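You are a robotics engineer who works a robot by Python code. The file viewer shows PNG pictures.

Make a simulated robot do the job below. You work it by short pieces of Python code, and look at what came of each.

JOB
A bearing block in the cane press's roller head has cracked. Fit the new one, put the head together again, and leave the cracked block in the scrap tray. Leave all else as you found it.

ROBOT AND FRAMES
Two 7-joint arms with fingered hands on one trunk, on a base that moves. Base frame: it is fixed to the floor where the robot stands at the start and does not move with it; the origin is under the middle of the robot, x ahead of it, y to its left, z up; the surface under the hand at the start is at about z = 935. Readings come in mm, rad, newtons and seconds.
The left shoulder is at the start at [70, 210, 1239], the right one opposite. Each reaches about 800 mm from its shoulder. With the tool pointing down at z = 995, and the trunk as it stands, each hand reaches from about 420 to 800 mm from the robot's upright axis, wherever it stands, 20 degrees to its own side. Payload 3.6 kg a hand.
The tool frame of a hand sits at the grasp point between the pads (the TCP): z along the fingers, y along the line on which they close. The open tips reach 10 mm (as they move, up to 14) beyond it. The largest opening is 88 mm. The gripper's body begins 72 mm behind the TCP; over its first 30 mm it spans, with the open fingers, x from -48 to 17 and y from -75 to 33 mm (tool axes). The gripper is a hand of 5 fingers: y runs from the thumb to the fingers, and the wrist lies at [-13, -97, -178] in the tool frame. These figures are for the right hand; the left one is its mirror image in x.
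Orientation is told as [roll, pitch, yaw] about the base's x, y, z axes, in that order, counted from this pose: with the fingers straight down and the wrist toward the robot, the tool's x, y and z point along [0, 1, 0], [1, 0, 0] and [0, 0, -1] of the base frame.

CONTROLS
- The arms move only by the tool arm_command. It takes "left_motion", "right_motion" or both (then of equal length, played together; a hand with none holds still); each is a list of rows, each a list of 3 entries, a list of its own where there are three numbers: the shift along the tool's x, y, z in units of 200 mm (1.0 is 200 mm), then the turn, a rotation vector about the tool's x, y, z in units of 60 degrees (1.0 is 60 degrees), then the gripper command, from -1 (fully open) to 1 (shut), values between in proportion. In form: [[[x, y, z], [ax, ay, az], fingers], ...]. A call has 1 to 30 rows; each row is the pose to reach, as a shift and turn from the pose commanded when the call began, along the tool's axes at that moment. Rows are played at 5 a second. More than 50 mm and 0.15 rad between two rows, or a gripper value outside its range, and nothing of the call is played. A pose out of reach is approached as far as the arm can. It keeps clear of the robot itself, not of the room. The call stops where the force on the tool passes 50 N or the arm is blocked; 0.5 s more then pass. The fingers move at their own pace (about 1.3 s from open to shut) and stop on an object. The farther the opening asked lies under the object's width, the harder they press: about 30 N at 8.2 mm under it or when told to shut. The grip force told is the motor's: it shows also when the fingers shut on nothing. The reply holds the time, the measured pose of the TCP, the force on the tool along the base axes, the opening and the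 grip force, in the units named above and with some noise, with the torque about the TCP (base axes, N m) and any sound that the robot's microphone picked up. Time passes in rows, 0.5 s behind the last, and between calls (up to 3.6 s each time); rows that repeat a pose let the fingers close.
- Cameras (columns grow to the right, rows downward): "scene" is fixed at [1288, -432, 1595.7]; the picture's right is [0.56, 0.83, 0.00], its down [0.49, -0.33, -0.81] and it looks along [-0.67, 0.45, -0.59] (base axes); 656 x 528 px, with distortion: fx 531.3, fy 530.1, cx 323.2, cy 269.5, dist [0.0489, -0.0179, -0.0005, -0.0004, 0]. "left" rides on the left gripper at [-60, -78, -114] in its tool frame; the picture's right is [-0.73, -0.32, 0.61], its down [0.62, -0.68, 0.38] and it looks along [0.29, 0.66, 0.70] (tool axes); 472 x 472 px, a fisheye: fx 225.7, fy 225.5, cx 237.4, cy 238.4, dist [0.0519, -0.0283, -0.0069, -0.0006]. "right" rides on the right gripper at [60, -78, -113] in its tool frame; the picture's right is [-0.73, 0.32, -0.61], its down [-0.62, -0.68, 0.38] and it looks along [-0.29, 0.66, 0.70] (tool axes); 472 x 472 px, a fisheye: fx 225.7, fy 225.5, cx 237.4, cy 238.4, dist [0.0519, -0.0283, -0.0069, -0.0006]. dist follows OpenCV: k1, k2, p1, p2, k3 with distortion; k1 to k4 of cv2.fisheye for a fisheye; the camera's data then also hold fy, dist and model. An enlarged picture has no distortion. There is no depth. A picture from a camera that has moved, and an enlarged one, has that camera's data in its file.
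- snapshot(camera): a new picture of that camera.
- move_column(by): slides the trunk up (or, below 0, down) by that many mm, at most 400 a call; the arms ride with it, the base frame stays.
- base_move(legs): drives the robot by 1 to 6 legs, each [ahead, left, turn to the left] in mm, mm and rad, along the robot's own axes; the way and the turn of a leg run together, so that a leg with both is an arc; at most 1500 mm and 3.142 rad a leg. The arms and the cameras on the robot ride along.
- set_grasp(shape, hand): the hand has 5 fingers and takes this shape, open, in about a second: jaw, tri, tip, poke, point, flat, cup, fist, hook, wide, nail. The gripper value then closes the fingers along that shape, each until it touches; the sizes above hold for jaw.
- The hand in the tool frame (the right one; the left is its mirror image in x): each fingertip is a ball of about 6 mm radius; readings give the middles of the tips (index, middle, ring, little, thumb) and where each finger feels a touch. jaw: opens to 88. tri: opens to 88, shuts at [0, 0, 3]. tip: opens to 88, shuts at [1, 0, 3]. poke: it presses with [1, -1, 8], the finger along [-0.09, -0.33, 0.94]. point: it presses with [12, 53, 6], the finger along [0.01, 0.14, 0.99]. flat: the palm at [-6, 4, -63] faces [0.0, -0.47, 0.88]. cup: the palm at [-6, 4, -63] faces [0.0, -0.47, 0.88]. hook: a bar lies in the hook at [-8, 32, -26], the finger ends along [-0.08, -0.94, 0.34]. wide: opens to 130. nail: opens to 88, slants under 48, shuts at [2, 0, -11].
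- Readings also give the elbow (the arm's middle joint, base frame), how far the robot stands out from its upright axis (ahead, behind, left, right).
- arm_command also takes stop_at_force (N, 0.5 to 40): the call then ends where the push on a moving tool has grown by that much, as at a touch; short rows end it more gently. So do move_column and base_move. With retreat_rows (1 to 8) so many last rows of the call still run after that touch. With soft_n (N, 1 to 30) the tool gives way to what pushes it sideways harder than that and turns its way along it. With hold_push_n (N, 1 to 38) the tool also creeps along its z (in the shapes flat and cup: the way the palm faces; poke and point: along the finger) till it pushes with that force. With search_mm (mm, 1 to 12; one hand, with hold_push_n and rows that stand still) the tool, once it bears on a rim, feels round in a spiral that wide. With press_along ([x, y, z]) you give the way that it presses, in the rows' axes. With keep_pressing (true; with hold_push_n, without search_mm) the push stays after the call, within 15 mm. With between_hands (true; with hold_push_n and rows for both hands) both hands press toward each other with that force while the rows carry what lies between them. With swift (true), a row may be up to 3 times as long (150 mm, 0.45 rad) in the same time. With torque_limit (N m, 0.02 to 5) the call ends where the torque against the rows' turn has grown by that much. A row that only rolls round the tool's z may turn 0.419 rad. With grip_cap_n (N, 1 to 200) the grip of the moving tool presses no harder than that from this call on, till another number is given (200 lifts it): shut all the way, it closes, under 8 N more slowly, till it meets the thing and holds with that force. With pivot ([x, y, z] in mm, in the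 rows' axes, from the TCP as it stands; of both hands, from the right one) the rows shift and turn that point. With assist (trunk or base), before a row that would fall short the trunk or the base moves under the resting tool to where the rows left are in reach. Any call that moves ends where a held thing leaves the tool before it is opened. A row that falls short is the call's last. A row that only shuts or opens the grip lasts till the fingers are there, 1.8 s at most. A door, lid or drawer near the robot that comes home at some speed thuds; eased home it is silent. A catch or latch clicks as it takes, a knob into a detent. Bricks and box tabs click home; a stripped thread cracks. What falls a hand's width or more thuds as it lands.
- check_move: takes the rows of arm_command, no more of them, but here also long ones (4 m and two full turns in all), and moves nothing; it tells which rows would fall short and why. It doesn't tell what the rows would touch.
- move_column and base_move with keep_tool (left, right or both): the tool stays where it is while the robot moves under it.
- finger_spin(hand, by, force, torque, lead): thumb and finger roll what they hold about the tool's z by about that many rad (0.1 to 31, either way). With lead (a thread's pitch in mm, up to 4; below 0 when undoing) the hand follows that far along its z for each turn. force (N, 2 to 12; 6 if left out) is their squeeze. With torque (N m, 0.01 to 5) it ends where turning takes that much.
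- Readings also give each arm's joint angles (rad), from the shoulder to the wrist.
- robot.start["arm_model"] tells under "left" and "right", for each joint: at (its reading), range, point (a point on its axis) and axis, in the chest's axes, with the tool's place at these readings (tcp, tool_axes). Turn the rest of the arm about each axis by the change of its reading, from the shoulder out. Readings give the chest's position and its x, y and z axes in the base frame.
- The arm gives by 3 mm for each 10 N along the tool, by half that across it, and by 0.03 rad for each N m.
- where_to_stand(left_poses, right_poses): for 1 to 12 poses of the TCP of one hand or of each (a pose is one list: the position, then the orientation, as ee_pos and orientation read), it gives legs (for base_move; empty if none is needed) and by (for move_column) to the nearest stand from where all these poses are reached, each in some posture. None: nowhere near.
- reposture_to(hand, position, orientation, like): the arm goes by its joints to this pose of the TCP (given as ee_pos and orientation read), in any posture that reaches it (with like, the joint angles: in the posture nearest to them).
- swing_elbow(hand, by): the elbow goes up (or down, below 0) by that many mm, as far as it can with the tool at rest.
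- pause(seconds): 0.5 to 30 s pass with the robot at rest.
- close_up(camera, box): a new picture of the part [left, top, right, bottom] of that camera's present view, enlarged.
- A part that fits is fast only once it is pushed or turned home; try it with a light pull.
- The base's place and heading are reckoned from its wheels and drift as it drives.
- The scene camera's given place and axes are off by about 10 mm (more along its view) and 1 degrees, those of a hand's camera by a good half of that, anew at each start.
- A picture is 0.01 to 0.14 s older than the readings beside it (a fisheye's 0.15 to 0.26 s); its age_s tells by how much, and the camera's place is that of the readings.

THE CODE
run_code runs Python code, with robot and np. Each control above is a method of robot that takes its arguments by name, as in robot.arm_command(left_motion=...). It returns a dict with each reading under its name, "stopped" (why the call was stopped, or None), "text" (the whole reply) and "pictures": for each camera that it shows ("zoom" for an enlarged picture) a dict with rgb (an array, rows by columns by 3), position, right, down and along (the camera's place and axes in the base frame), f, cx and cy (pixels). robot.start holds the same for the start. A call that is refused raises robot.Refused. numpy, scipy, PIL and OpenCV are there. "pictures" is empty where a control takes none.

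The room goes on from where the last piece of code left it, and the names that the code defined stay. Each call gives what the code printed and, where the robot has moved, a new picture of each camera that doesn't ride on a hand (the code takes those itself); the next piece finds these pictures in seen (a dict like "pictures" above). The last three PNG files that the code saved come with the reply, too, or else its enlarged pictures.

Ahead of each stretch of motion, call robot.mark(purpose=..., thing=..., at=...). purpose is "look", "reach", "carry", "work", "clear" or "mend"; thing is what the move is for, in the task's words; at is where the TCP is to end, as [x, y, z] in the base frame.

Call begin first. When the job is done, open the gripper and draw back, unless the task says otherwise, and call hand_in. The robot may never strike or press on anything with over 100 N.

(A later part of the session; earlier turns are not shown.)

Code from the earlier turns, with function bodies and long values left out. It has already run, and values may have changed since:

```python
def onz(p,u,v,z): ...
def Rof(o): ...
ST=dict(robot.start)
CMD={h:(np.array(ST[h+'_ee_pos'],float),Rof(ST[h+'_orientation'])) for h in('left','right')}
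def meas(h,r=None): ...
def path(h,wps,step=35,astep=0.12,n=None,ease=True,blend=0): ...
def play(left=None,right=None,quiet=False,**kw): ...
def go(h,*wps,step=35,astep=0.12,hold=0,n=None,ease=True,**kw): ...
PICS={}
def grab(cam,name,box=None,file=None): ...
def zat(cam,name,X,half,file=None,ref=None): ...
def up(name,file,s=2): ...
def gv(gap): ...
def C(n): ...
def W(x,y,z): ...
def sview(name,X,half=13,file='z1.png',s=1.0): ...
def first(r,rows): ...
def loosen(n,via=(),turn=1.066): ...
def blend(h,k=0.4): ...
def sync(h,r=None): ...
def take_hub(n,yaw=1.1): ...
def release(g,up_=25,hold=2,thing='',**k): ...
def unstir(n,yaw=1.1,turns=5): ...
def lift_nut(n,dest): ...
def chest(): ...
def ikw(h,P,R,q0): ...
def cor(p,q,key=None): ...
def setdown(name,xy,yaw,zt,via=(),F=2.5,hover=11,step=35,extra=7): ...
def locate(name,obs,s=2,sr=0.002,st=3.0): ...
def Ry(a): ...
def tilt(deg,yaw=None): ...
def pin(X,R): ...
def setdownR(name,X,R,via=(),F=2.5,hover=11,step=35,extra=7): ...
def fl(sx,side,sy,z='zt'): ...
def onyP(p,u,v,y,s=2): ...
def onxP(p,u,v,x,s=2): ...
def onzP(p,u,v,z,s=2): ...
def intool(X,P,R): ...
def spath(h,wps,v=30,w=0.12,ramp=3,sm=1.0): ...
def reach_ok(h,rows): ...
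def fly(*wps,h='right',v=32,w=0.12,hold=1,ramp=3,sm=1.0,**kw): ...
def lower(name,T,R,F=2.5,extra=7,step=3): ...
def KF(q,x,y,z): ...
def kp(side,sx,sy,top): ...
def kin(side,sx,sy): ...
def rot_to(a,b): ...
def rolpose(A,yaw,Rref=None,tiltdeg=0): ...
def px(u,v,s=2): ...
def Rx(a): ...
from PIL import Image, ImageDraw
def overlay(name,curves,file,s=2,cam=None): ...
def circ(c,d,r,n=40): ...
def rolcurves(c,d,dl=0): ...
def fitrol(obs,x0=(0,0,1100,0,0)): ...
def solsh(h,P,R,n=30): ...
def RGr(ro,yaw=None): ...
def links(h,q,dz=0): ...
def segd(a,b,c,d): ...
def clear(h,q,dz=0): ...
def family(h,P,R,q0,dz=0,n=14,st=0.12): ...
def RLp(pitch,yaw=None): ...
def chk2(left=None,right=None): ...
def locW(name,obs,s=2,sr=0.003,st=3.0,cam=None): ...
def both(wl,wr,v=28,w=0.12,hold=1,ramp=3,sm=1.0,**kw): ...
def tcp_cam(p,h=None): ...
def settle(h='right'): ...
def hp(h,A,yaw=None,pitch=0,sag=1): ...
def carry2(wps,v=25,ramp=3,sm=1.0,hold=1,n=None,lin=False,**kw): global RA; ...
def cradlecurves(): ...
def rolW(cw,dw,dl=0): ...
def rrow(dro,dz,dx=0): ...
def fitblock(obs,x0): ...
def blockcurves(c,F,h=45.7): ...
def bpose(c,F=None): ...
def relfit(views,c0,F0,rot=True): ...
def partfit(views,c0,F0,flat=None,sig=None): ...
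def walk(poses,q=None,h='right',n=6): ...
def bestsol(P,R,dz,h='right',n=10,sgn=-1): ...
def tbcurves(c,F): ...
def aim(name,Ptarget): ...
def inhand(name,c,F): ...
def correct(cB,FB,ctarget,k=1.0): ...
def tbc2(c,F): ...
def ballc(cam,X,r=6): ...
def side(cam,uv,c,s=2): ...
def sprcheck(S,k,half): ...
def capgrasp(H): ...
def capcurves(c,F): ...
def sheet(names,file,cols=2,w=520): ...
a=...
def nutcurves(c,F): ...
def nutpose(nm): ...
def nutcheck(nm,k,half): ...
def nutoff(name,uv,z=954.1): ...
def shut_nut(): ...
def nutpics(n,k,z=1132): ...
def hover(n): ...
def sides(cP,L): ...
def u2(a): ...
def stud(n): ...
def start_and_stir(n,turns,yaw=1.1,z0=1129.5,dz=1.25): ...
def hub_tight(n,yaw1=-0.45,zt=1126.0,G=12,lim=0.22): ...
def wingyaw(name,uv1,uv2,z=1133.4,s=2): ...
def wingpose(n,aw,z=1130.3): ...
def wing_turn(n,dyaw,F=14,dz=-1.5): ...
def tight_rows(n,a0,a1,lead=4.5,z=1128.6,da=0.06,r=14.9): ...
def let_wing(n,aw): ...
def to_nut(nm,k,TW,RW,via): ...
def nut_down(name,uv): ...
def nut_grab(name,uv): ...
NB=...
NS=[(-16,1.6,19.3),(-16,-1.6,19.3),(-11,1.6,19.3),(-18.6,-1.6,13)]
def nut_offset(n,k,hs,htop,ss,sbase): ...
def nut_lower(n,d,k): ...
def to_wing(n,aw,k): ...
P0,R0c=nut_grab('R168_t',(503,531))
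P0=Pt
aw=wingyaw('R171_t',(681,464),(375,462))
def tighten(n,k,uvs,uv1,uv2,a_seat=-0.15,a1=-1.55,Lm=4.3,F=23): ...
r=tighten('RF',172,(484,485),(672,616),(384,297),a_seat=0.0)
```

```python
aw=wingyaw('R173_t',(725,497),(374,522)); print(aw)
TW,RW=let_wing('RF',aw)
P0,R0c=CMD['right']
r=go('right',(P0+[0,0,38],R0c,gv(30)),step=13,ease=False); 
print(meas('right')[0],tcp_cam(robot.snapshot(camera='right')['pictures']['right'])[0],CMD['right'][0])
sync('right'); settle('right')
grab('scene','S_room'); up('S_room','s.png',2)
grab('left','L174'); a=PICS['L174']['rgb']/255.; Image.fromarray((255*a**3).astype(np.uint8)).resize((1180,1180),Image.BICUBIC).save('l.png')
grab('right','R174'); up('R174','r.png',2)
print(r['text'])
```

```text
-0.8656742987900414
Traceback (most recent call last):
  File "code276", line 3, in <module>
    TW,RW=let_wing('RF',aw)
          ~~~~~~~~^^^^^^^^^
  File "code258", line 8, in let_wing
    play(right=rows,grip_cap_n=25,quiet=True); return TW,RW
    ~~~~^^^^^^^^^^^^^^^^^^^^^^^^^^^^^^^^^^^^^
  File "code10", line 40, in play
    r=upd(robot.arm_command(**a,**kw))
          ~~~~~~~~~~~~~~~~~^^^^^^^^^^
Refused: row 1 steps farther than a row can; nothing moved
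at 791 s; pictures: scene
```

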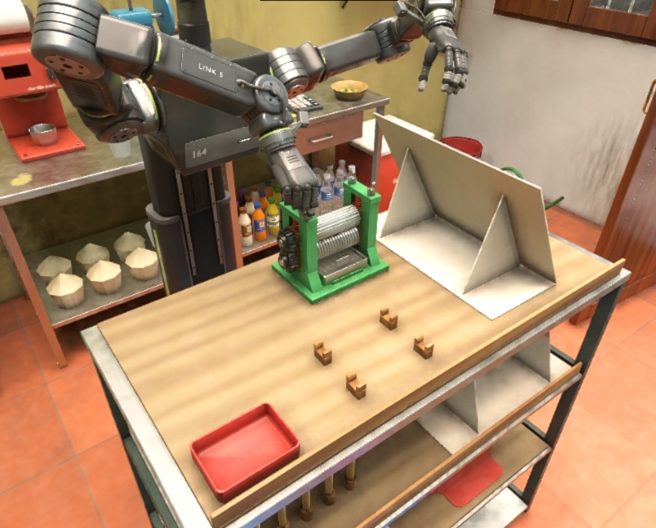

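```python
grab('scene','S_room'); up('S_room','s.png',2)
grab('left','L174'); a=PICS['L174']['rgb']/255.; Image.fromarray((255*a**3).astype(np.uint8)).resize((1180,1180),Image.BICUBIC).save('l.png')
grab('right','R174'); up('R174','r.png',2)
print(ST['text'])
```

```text
t: 791.1
left_ee_pos: [546.7, 345.8, 1278.1]
left_orientation: [-0.394, -0.246, -0.096]
left_force: [0.1, -0.1, 0.0]
left_ft_torque: [0.0, 0.0, -0.01]
left_finger_gap: 61.3
left_gripper_force: 0.0
left_shape: jaw
left_fingertips: [[-5.0, 37.7, 4.3], [9.1, 36.4, 3.1], [22.6, 36.7, 0.1], [34.8, 38.9, -11.9], [0.4, -37.9, 1.6]]
left_joint angles: [2.426, 1.471, -1.855, 1.99, 1.883, -1.079, 0.478]
left_elbow: [173.4, 528.3, 1271.1]
right_ee_pos: [595.3, 5.3, 1128.2]
right_orientation: [0.007, -0.005, 0.026]
right_force: [16.5, 9.5, -0.2]
right_ft_torque: [0.04, -0.11, 0.08]
right_finger_gap: 8.0
right_gripper_force: 25.0
right_shape: tip
right_fingertips: [[3.6, 9.6, 3.0], [-7.3, -1.4, -49.4], [-20.9, -2.4, -55.6], [-30.7, -4.0, -60.9], [-2.9, 1.6, -2.0]]
right_touch: [[1.3, 8.2, 3.4], -, -, -, [-0.7, 4.9, -1.8]]
right_joint angles: [2.361, 0.405, -2.157, 2.096, 1.403, -1.084, 1.761]
right_elbow: [424.5, -271.9, 1426.7]
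right joints allow a turn about the tool's z of: [1.396, -2.443]
trunk travel left (down, up): [-767.0, 173.0]
robot x, y, heading: [109.2, 7.0, 0.097]
stands out: [523.0, 267.0, 581.0, 375.0]
chest position: [120.3, 10.3, 1231.8]
chest axes: [[0.9953, 0.0965, -0.0068], [-0.0965, 0.9953, -0.0031], [0.0065, 0.0037, 1.0]]
stops so far: 1, the hardest at 58 N
at 791 s; pictures: s.png, l.png, r.png
```

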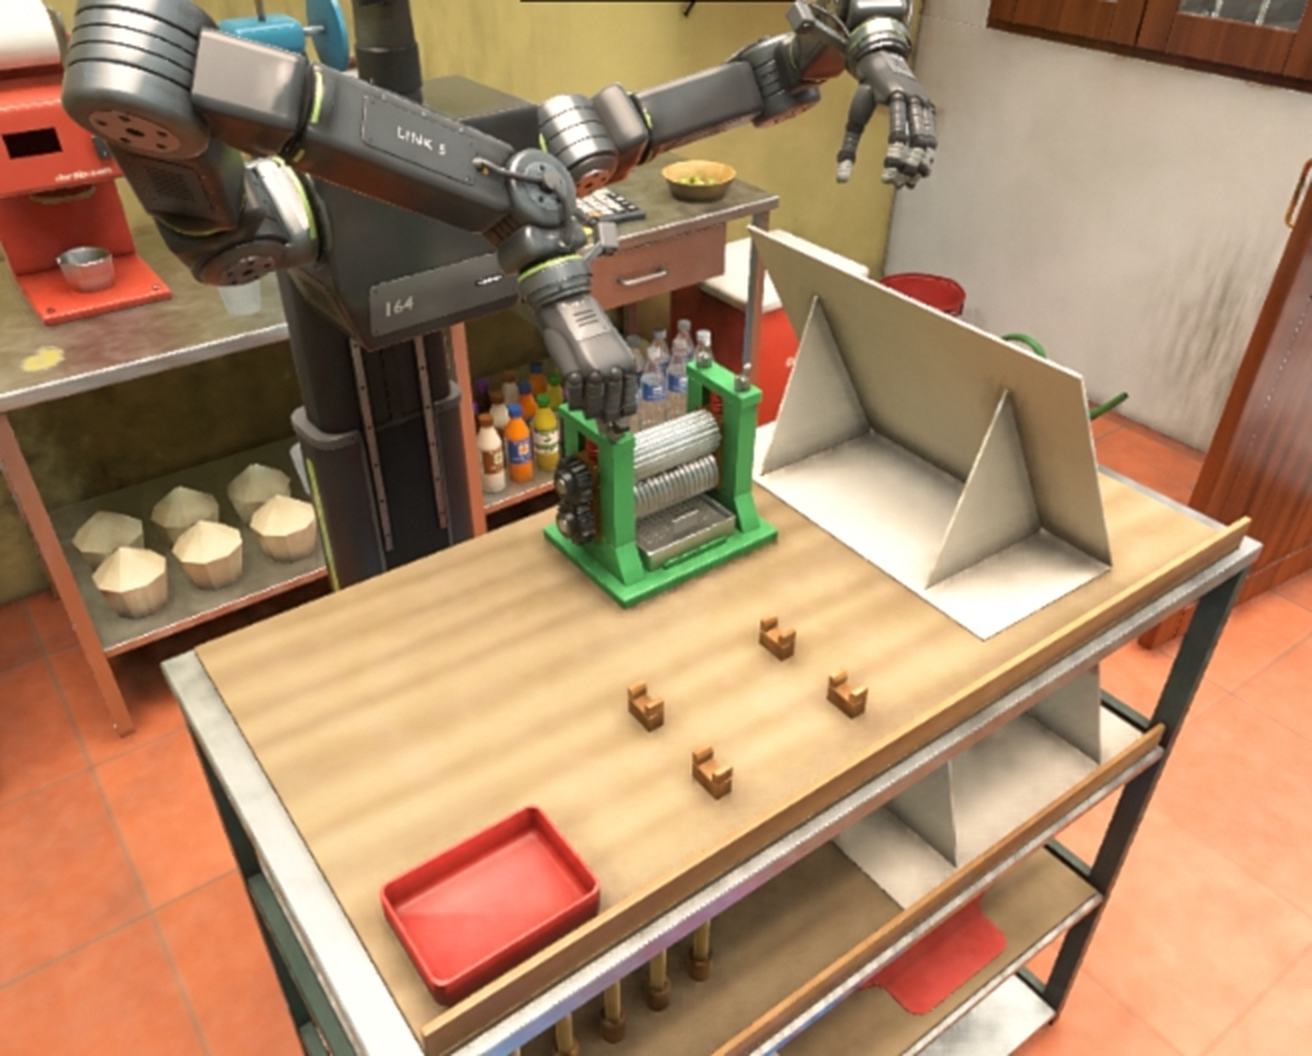

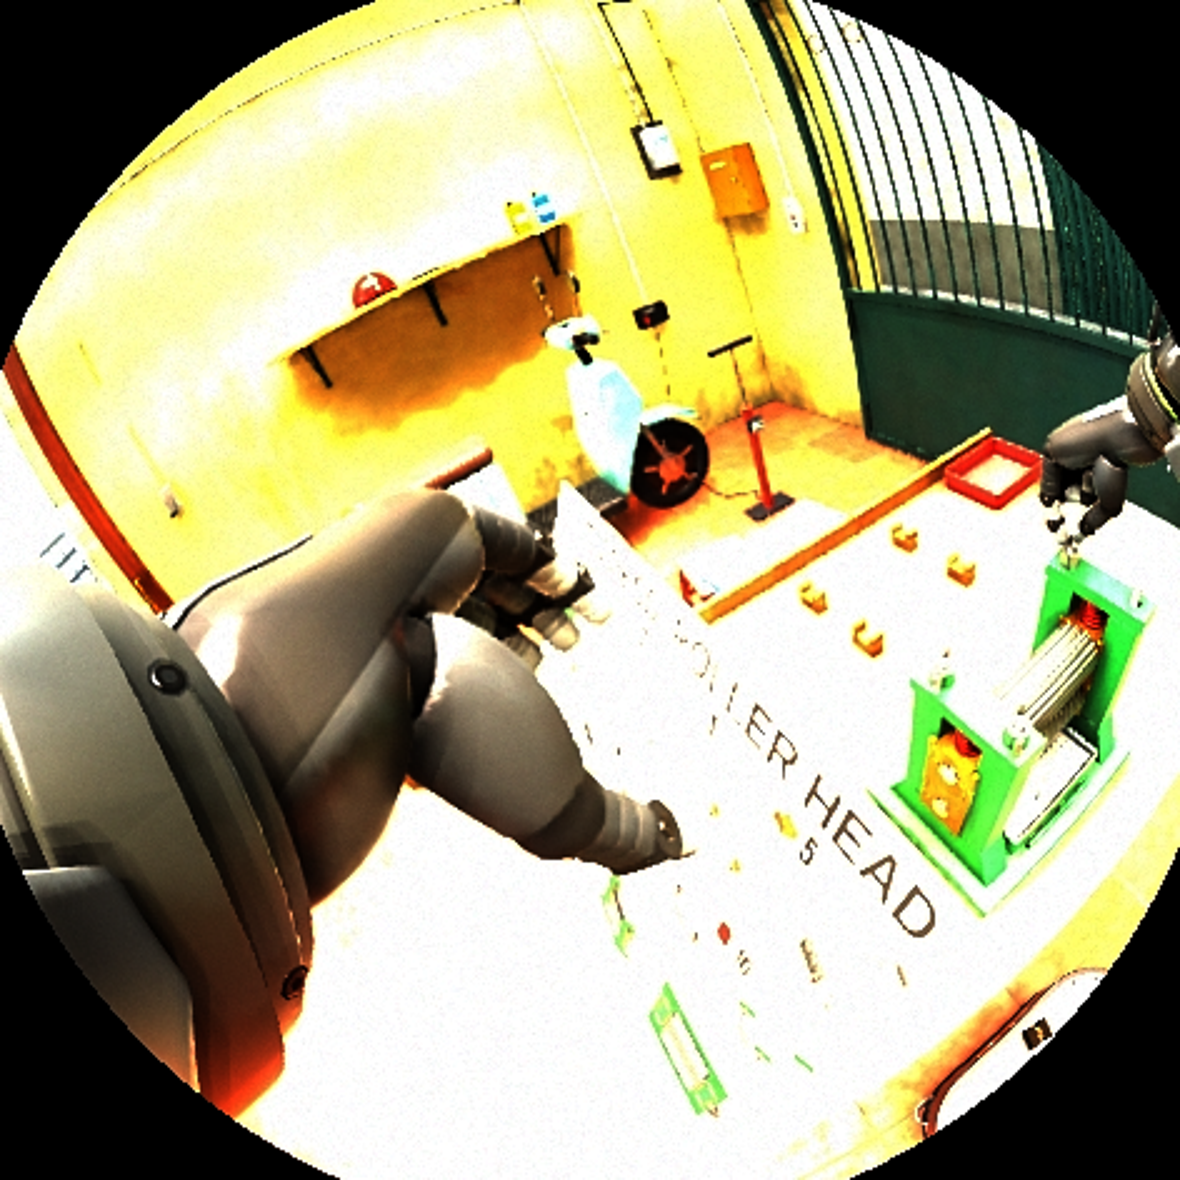

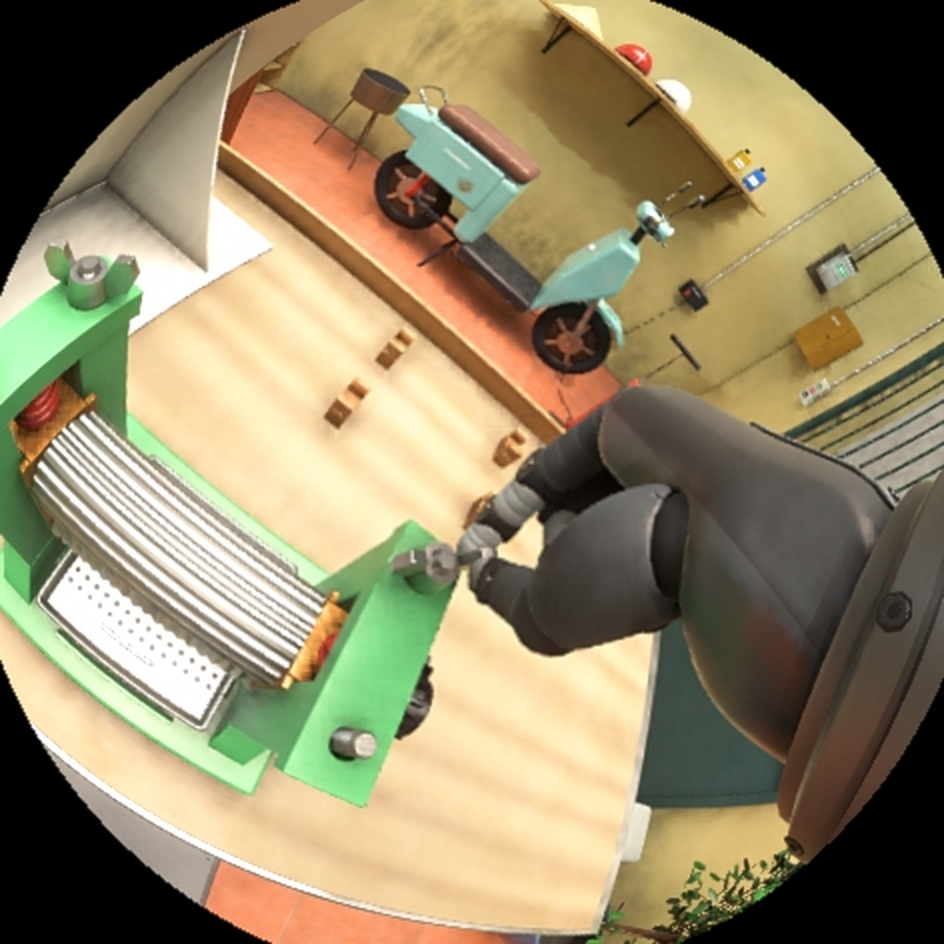

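```python
import inspect
for k_ in ['right_ee_pos','right_orientation','right_force','right_fingertips','right_finger_gap','right_joints']:
    print(k_, ST.get(k_))
print([k for k in ST.keys()])
print(stud('RF'))
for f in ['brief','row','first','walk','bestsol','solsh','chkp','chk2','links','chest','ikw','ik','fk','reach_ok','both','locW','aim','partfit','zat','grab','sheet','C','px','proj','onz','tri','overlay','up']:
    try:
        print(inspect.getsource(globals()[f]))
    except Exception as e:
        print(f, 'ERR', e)
```

```text
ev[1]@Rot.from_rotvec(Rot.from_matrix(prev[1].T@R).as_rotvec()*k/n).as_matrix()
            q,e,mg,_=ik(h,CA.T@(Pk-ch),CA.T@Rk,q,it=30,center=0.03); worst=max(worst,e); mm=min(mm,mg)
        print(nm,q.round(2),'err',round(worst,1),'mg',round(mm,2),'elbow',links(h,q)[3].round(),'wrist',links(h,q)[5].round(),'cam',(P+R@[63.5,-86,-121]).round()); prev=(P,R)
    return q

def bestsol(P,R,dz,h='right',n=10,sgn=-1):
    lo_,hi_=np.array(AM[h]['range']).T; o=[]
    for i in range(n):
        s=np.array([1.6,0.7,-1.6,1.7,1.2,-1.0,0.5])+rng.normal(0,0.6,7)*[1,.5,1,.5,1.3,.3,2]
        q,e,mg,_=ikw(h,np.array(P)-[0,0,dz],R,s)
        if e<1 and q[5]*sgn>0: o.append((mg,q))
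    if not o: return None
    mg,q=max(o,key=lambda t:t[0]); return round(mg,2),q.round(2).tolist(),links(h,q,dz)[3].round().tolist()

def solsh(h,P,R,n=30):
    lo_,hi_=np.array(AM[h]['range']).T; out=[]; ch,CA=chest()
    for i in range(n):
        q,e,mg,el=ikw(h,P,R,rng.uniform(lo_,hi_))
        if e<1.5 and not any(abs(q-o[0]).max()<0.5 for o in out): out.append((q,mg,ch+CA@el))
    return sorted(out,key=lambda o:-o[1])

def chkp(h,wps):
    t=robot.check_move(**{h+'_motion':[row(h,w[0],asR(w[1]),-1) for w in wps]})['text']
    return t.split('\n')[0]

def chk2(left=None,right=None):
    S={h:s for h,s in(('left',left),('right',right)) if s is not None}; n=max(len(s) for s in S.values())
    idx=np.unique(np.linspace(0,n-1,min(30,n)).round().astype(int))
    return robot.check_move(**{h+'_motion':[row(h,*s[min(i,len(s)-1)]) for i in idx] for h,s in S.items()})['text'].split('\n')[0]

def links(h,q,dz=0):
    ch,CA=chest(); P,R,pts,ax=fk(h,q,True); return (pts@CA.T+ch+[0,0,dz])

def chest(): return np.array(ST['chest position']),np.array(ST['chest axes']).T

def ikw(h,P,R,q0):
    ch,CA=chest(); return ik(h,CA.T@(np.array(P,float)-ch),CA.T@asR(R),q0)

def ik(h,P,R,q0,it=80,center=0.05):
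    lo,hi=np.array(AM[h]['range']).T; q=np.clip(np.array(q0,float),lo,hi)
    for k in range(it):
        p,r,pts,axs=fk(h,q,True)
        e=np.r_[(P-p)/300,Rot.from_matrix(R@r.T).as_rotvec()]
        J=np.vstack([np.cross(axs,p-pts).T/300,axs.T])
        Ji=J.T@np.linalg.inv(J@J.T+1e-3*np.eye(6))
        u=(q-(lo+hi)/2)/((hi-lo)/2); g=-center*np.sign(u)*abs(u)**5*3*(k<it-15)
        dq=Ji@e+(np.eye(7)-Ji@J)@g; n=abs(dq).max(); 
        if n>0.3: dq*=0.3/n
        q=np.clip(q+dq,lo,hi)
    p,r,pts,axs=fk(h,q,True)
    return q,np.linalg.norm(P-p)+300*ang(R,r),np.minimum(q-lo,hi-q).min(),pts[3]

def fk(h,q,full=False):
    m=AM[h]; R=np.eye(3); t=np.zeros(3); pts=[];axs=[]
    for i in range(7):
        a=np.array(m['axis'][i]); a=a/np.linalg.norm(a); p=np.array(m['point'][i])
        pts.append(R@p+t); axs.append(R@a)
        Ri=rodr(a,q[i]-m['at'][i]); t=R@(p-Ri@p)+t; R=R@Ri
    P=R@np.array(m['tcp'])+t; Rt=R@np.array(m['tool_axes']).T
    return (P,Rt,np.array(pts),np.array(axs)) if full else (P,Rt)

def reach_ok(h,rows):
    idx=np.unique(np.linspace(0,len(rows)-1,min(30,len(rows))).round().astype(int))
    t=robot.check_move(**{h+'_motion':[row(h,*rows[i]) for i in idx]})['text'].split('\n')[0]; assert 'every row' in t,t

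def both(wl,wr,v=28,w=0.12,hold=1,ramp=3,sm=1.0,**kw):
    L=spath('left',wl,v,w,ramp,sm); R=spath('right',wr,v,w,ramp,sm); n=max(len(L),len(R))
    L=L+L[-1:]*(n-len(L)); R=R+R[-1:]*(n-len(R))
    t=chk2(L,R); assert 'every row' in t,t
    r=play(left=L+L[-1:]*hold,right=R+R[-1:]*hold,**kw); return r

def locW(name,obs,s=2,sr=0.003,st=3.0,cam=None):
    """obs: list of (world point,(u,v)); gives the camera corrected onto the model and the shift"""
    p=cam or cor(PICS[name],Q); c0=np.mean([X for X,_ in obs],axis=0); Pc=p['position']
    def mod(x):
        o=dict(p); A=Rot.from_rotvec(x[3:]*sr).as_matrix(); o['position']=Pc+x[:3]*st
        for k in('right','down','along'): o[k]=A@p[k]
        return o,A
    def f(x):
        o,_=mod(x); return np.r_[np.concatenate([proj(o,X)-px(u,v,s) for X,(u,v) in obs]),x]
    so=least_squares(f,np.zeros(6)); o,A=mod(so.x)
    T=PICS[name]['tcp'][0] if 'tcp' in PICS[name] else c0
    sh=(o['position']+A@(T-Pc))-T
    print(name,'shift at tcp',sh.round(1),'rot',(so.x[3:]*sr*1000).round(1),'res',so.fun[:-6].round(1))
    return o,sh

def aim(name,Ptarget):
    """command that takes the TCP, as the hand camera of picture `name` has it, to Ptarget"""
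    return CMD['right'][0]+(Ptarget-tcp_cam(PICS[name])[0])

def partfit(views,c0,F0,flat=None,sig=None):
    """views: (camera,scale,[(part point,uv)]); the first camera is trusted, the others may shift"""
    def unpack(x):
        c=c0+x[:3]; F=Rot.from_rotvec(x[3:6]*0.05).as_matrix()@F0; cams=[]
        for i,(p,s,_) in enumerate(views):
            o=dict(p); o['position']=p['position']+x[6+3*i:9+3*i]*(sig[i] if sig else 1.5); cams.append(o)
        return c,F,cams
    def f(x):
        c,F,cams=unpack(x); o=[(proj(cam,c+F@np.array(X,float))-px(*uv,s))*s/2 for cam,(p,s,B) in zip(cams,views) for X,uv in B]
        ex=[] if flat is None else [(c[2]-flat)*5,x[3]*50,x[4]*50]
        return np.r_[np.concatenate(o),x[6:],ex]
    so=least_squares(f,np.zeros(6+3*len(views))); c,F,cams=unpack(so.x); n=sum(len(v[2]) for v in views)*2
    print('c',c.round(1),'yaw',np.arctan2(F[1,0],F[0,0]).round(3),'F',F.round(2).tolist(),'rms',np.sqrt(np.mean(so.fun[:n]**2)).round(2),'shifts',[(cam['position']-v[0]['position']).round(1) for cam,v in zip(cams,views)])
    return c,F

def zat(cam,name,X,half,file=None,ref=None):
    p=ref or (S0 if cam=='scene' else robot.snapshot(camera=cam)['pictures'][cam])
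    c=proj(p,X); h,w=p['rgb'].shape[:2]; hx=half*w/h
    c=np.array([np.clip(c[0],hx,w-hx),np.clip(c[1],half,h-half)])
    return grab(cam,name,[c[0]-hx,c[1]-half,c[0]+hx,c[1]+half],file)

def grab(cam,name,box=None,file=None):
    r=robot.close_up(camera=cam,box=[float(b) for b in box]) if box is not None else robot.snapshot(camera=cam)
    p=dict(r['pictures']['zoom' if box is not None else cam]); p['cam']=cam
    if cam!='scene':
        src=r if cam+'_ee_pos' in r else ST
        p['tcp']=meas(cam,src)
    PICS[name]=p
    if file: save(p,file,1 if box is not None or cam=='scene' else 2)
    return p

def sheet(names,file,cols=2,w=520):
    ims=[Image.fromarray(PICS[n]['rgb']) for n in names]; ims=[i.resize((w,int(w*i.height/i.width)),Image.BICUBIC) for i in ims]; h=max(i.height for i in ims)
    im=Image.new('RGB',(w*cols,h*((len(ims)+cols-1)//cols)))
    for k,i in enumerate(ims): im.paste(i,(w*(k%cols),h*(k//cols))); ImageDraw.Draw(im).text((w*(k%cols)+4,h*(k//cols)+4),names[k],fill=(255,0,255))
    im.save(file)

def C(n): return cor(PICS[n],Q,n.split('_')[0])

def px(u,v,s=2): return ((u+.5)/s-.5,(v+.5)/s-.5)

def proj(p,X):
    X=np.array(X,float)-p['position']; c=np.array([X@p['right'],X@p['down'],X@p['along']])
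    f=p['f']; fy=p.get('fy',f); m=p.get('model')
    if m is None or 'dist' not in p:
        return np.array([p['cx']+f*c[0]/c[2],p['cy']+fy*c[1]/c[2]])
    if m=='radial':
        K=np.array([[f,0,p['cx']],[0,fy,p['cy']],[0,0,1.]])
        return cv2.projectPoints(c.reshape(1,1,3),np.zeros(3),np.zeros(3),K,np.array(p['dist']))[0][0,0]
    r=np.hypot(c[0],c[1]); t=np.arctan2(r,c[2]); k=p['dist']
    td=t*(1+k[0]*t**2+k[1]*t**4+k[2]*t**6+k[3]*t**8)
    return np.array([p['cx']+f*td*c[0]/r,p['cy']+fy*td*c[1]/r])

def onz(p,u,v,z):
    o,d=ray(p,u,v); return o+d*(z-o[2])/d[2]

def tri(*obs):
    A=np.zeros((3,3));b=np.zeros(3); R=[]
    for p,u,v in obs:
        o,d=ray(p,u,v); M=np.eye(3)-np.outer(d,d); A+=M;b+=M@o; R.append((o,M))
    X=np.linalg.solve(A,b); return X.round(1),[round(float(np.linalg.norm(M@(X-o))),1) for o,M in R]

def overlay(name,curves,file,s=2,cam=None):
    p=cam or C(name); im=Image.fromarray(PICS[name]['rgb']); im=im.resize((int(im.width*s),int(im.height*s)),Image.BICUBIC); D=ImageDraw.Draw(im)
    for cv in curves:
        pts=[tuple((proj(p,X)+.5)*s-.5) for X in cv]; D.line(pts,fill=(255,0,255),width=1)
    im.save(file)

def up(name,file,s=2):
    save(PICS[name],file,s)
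at 791 s; pictures: none, as the robot has not moved
```

```python
for k_ in ['right_ee_pos','right_orientation','right_force','right_fingertips','right_finger_gap','right_joints']:
    print(k_, ST.get(k_))
print([k for k in ST.keys()])
print(stud('RF'))
```

```text
right_ee_pos [595.3, 5.3, 1128.2]
right_orientation [0.007, -0.005, 0.026]
right_force [16.5, 9.5, -0.2]
right_fingertips [[3.6, 9.6, 3.0], [-7.3, -1.4, -49.4], [-20.9, -2.4, -55.6], [-30.7, -4.0, -60.9], [-2.9, 1.6, -2.0]]
right_finger_gap 8.0
right_joints None
['stopped', 'text', 't', 'left_ee_pos', 'left_orientation', 'left_force', 'left_ft_torque', 'left_finger_gap', 'left_gripper_force', 'left_shape', 'left_fingertips', 'left_joint angles', 'left_elbow', 'right_ee_pos', 'right_orientation', 'right_force', 'right_ft_torque', 'right_finger_gap', 'right_gripper_force', 'right_shape', 'right_fingertips', 'right_touch', 'right_joint angles', 'right_elbow', "right joints allow a turn about the tool's z of", 'trunk travel left (down, up)', 'robot x, y, heading', 'stands out', 'chest position', 'chest axes', 'stops so far', 'pictures']
[595.86  17.42   0.  ]
at 791 s; pictures: none, as the robot has not moved
```

```python
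aw=-0.866
TW,RW=wingpose('RF',aw,1129.5)
robot.mark(purpose='clear',thing='wing nut',at=(TW+[0,0,60]).tolist())
rows=path('right',[(TW,RW,1)],n=5,ease=False)
rows=[(p,R,g_) for (p,R,_),g_ in zip(rows,(1,1,gv(6),gv(13),gv(19)))]+[(TW,RW,gv(24)),(TW+[0,0,2],RW,gv(26)),(TW+[0,0,10],RW,gv(26)),(TW+[0,0,26],RW,gv(26)),(TW+[0,0,46],RW,gv(26)),(TW+[0,0,58],RW,gv(26)),(TW+[0,0,60],RW,gv(26))]
print(first(None,rows))
r=play(right=rows,grip_cap_n=25,quiet=True)
print(r['stopped'],r['right_ee_pos'],r['right_orientation'],r['right_force'],r['right_finger_gap'],r['right_joint angles'],r['right_elbow'],CMD['right'][0])
zat('scene','S_n175',W(0,0,1110),60,'a.png')
print(onz(C('S_room'),*px(125,733),0))
up('S_room','b.png',2)
```

```text
every row is in reach
None [605.0, 7.7, 1189.2] [0.005, -0.009, 0.702] [0.7, 0.7, -0.6] 25.5 [2.346, 0.611, -2.058, 1.958, 1.728, -0.831, 0.73] [414.0, -326.7, 1407.7] [ 605.38    6.23 1189.5 ]
[-547.51 -449.37    0.  ]
at 794 s; pictures: scene, a.png, b.png
```

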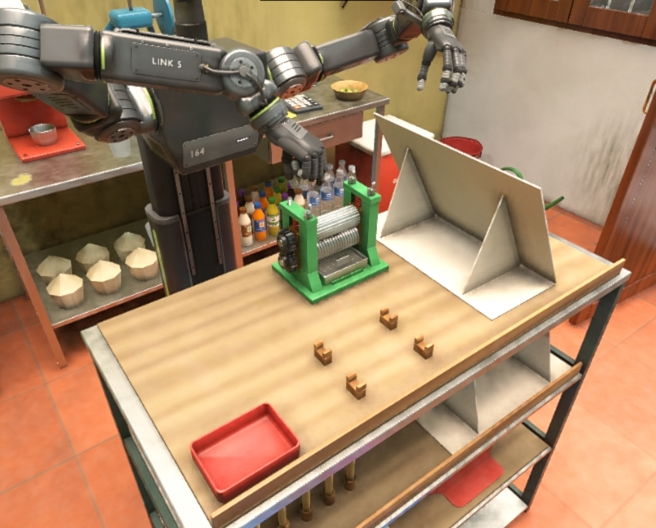

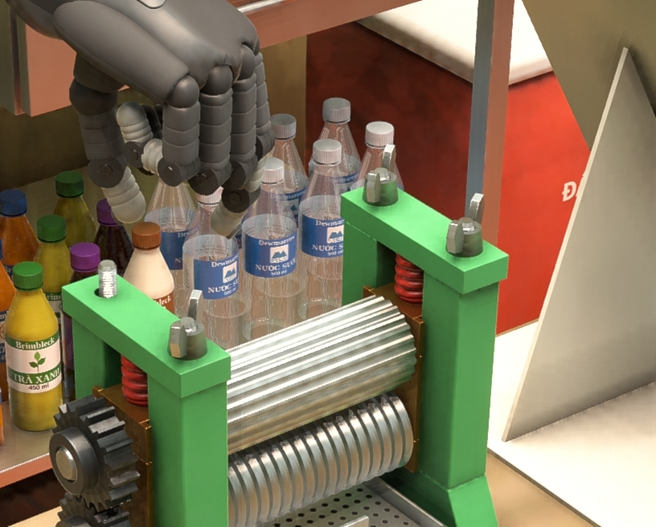

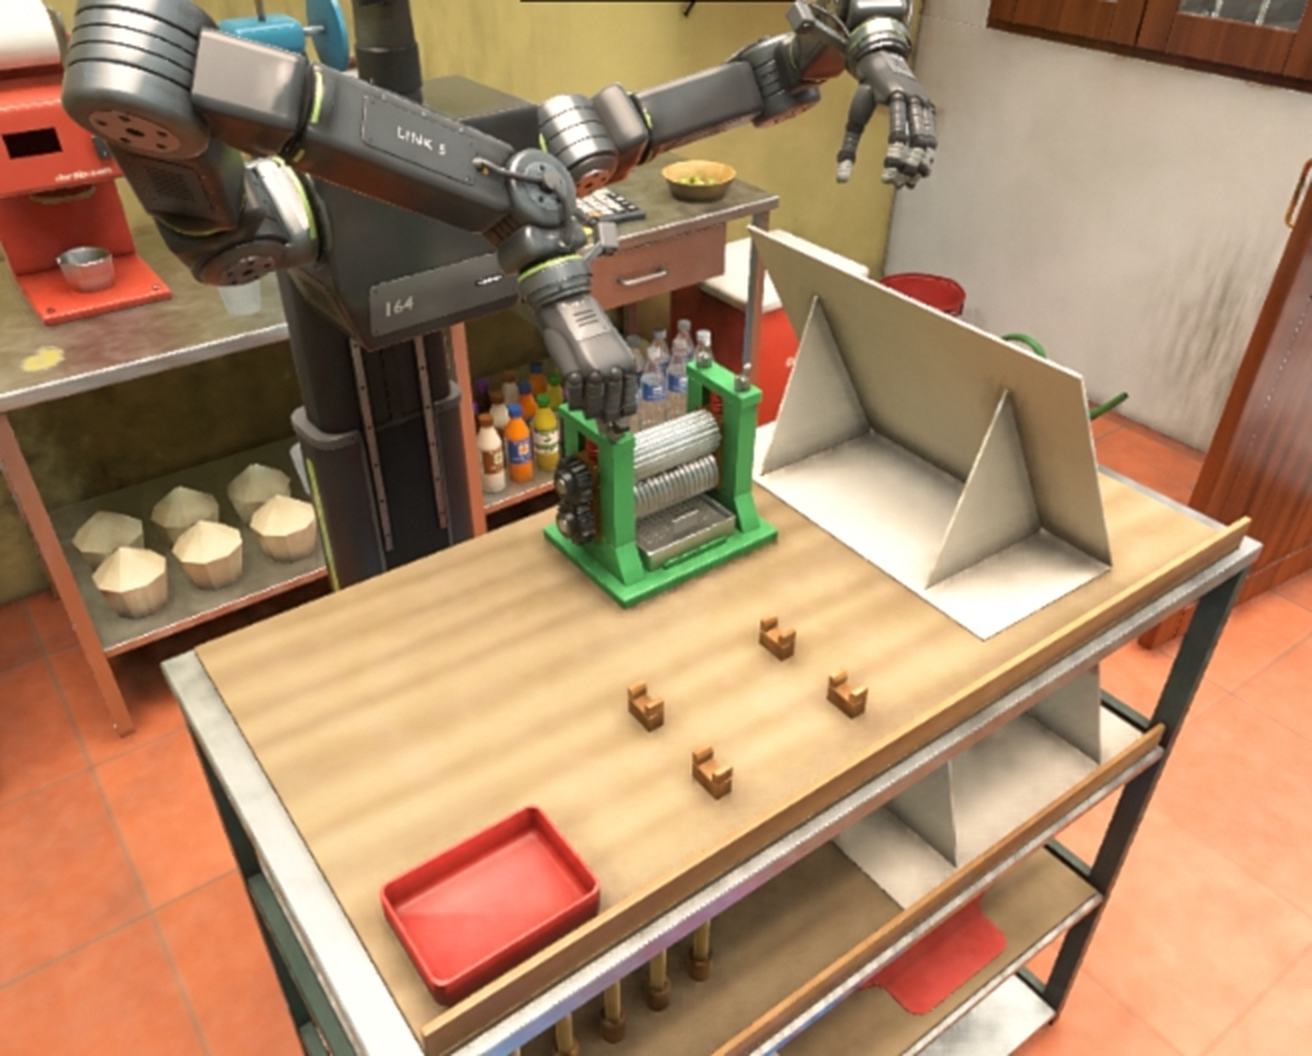

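```python
p=C('S_room')
for z in (850,880,900,930):
    print(z,[onz(p,*px(*uv),z).round() for uv in [(0,398),(150,360),(285,327),(620,238),(778,198)]])
print([k for k in PICS.keys()][-60:])
print([k for k in PICS.keys() if 'loor' in k or 'base' in k or 'cr' in k])
print(robot.start.keys())
print(ST['text'])
print(NB,NS)
```

```text
850 [array([-359., -430.,  850.]), array([-368., -222.,  850.]), array([-372.,  -11.,  850.]), array([-407.,  667.,  850.]), array([-414., 1073.,  850.])]
880 [array([-294., -430.,  880.]), array([-302., -231.,  880.]), array([-306.,  -27.,  880.]), array([-340.,  624.,  880.]), array([-346., 1014.,  880.])]
900 [array([-250., -430.,  900.]), array([-258., -236.,  900.]), array([-262.,  -38.,  900.]), array([-295.,  595.,  900.]), array([-301.,  974.,  900.])]
930 [array([-185., -430.,  930.]), array([-193., -244.,  930.]), array([-196.,  -55.,  930.]), array([-227.,  552.,  930.]), array([-233.,  915.,  930.])]
['S_n155', 'L155_t', 'R156_t', 'S_n156', 'L156_t', 'R157_t', 'S_n157', 'L157_t', 'L158_a', 'S_a158', 'R158_t', 'S_n158', 'L158_t', 'S_n159', 'R159_t', 'S_h2', 'S_n160', 'R160_t', 'R161_t', 'S_n161', 'L161_t', 'R162_t', 'S_n162', 'L162_t', 'R163_t', 'S_n163', 'L163_t', 'R164_t', 'S_n164', 'L164_t', 'R165_t', 'S_n165', 'L165_t', 'R166_t', 'S_n166', 'L166_t', 'S_n167', 'R167_t', 'S_h3', 'S_n168', 'R168_t', 'R169_t', 'S_n169', 'L169_t', 'R170_t', 'S_n170', 'L170_t', 'R171_t', 'S_n171', 'L171_t', 'R172_t', 'S_n172', 'L172_t', 'R173_t', 'S_n173', 'L173_t', 'S_room', 'L174', 'R174', 'S_n175']
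['R1_base', 'L2_base', 'R16_floor', 'L3_floor']
dict_keys(['stopped', 'text', 't', 'left_ee_pos', 'left_orientation', 'left_force', 'left_ft_torque', 'left_finger_gap', 'left_gripper_force', 'left_shape', 'left_fingertips', 'left_joint angles', 'left_elbow', 'right_ee_pos', 'right_orientation', 'right_force', 'right_ft_torque', 'right_finger_gap', 'right_gripper_force', 'right_shape', 'right_fingertips', 'right_joint angles', 'right_elbow', 'trunk travel left (down, up)', 'robot x, y, heading', 'stands out', 'chest position', 'chest axes', 'pictures', 'arm_model'])
t: 794.2
left_ee_pos: [544.5, 344.1, 1279.3]
left_orientation: [-0.393, -0.248, -0.095]
left_force: [-0.5, 0.7, 0.2]
left_ft_torque: [0.0, -0.02, 0.0]
left_finger_gap: 61.3
left_gripper_force: 0.2
left_shape: jaw
left_fingertips: [[-5.0, 37.7, 4.3], [9.1, 36.4, 3.1], [22.6, 36.7, 0.1], [34.8, 38.9, -11.9], [0.4, -37.9, 1.6]]
left_joint angles: [2.421, 1.466, -1.859, 1.977, 1.888, -1.075, 0.469]
left_elbow: [175.3, 526.1, 1271.4]
right_ee_pos: [605.0, 7.7, 1189.2]
right_orientation: [0.005, -0.009, 0.702]
right_force: [0.7, 0.7, -0.6]
right_ft_torque: [0.03, -0.01, 0.03]
right_finger_gap: 25.5
right_gripper_force: 0.1
right_shape: tip
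right_fingertips: [[0.5, 19.4, 4.0], [-6.9, -3.0, -40.8], [-21.2, -6.4, -46.0], [-30.8, -6.8, -52.2], [-0.3, -20.1, 1.9]]
right_joint angles: [2.346, 0.611, -2.058, 1.958, 1.728, -0.831, 0.73]
right_elbow: [414.0, -326.7, 1407.7]
right joints allow a turn about the tool's z of: [1.92, -1.396]
trunk travel left (down, up): [-767.0, 173.0]
robot x, y, heading: [109.1, 7.0, 0.097]
stands out: [536.0, 267.0, 578.0, 436.0]
chest position: [114.4, 7.3, 1233.1]
chest axes: [[0.9953, 0.0964, -0.0023], [-0.0964, 0.9953, -0.0009], [0.0022, 0.0011, 1.0]]
stops so far: 1, the hardest at 58 N
[(16, 1.6, 19.3), (16, -1.6, 19.3), (11, 1.6, 19.3), (11, -1.6, 19.3), (18.6, 1.6, 13), (18.6, -1.6, 13), (0, 0, 11.1), (-11, 1.6, 19.3), (-11, -1.6, 19.3)] [(-16, 1.6, 19.3), (-16, -1.6, 19.3), (-11, 1.6, 19.3), (-18.6, -1.6, 13)]
at 794 s; pictures: none, as the robot has not moved
```

```python
for n in ['R1_base','L2_base','R16_floor','L3_floor']:
    p=PICS[n]; print(n,p['rgb'].shape,p['position'],p['f'])
ks=list(PICS.keys()); i=ks.index('R1_base'); print(ks[max(0,i-8):i+10]); i=ks.index('R16_floor'); print(ks[i-8:i+10]); i=ks.index('L3_floor'); print(ks[i-8:i+10])
sheet(['R1_base','L2_base','R16_floor','L3_floor'],'a.png',2,600)
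up('R174','b.png',2)
```

```text
R1_base (472, 472, 3) [ 459.9   49.  1327.1] 279.1
L2_base (472, 472, 3) [ 358.8  356.8 1383.6] 195.1
R16_floor (472, 472, 3) [ 430.4    6.7 1249.3] 1271.2
L3_floor (472, 472, 3) [ 359.5  355.5 1383.3] 788.9
['R0_capR', 'R0_capL', 'R0_new', 'R1', 'R1_capR', 'R1_capL', 'R1_tips', 'S_tips', 'R1_base', 'L2_base', 'R2', 'R2_capR', 'R2_capL', 'R3', 'R3_capR', 'R3_capL', 'S_low', 'R3_low']
['R13_nut', 'S_d', 'R14_nut', 'S_e', 'R15_nut', 'S_x', 'R16', 'S_y', 'R16_floor', 'L3_floor', 'L3', 'R17', 'S_f', 'R18_nut', 'R19_nut', 'S_g', 'R20_nut', 'R21_nut']
['S_d', 'R14_nut', 'S_e', 'R15_nut', 'S_x', 'R16', 'S_y', 'R16_floor', 'L3_floor', 'L3', 'R17', 'S_f', 'R18_nut', 'R19_nut', 'S_g', 'R20_nut', 'R21_nut', 'R22_nut']
at 794 s; pictures: a.png, b.png
```

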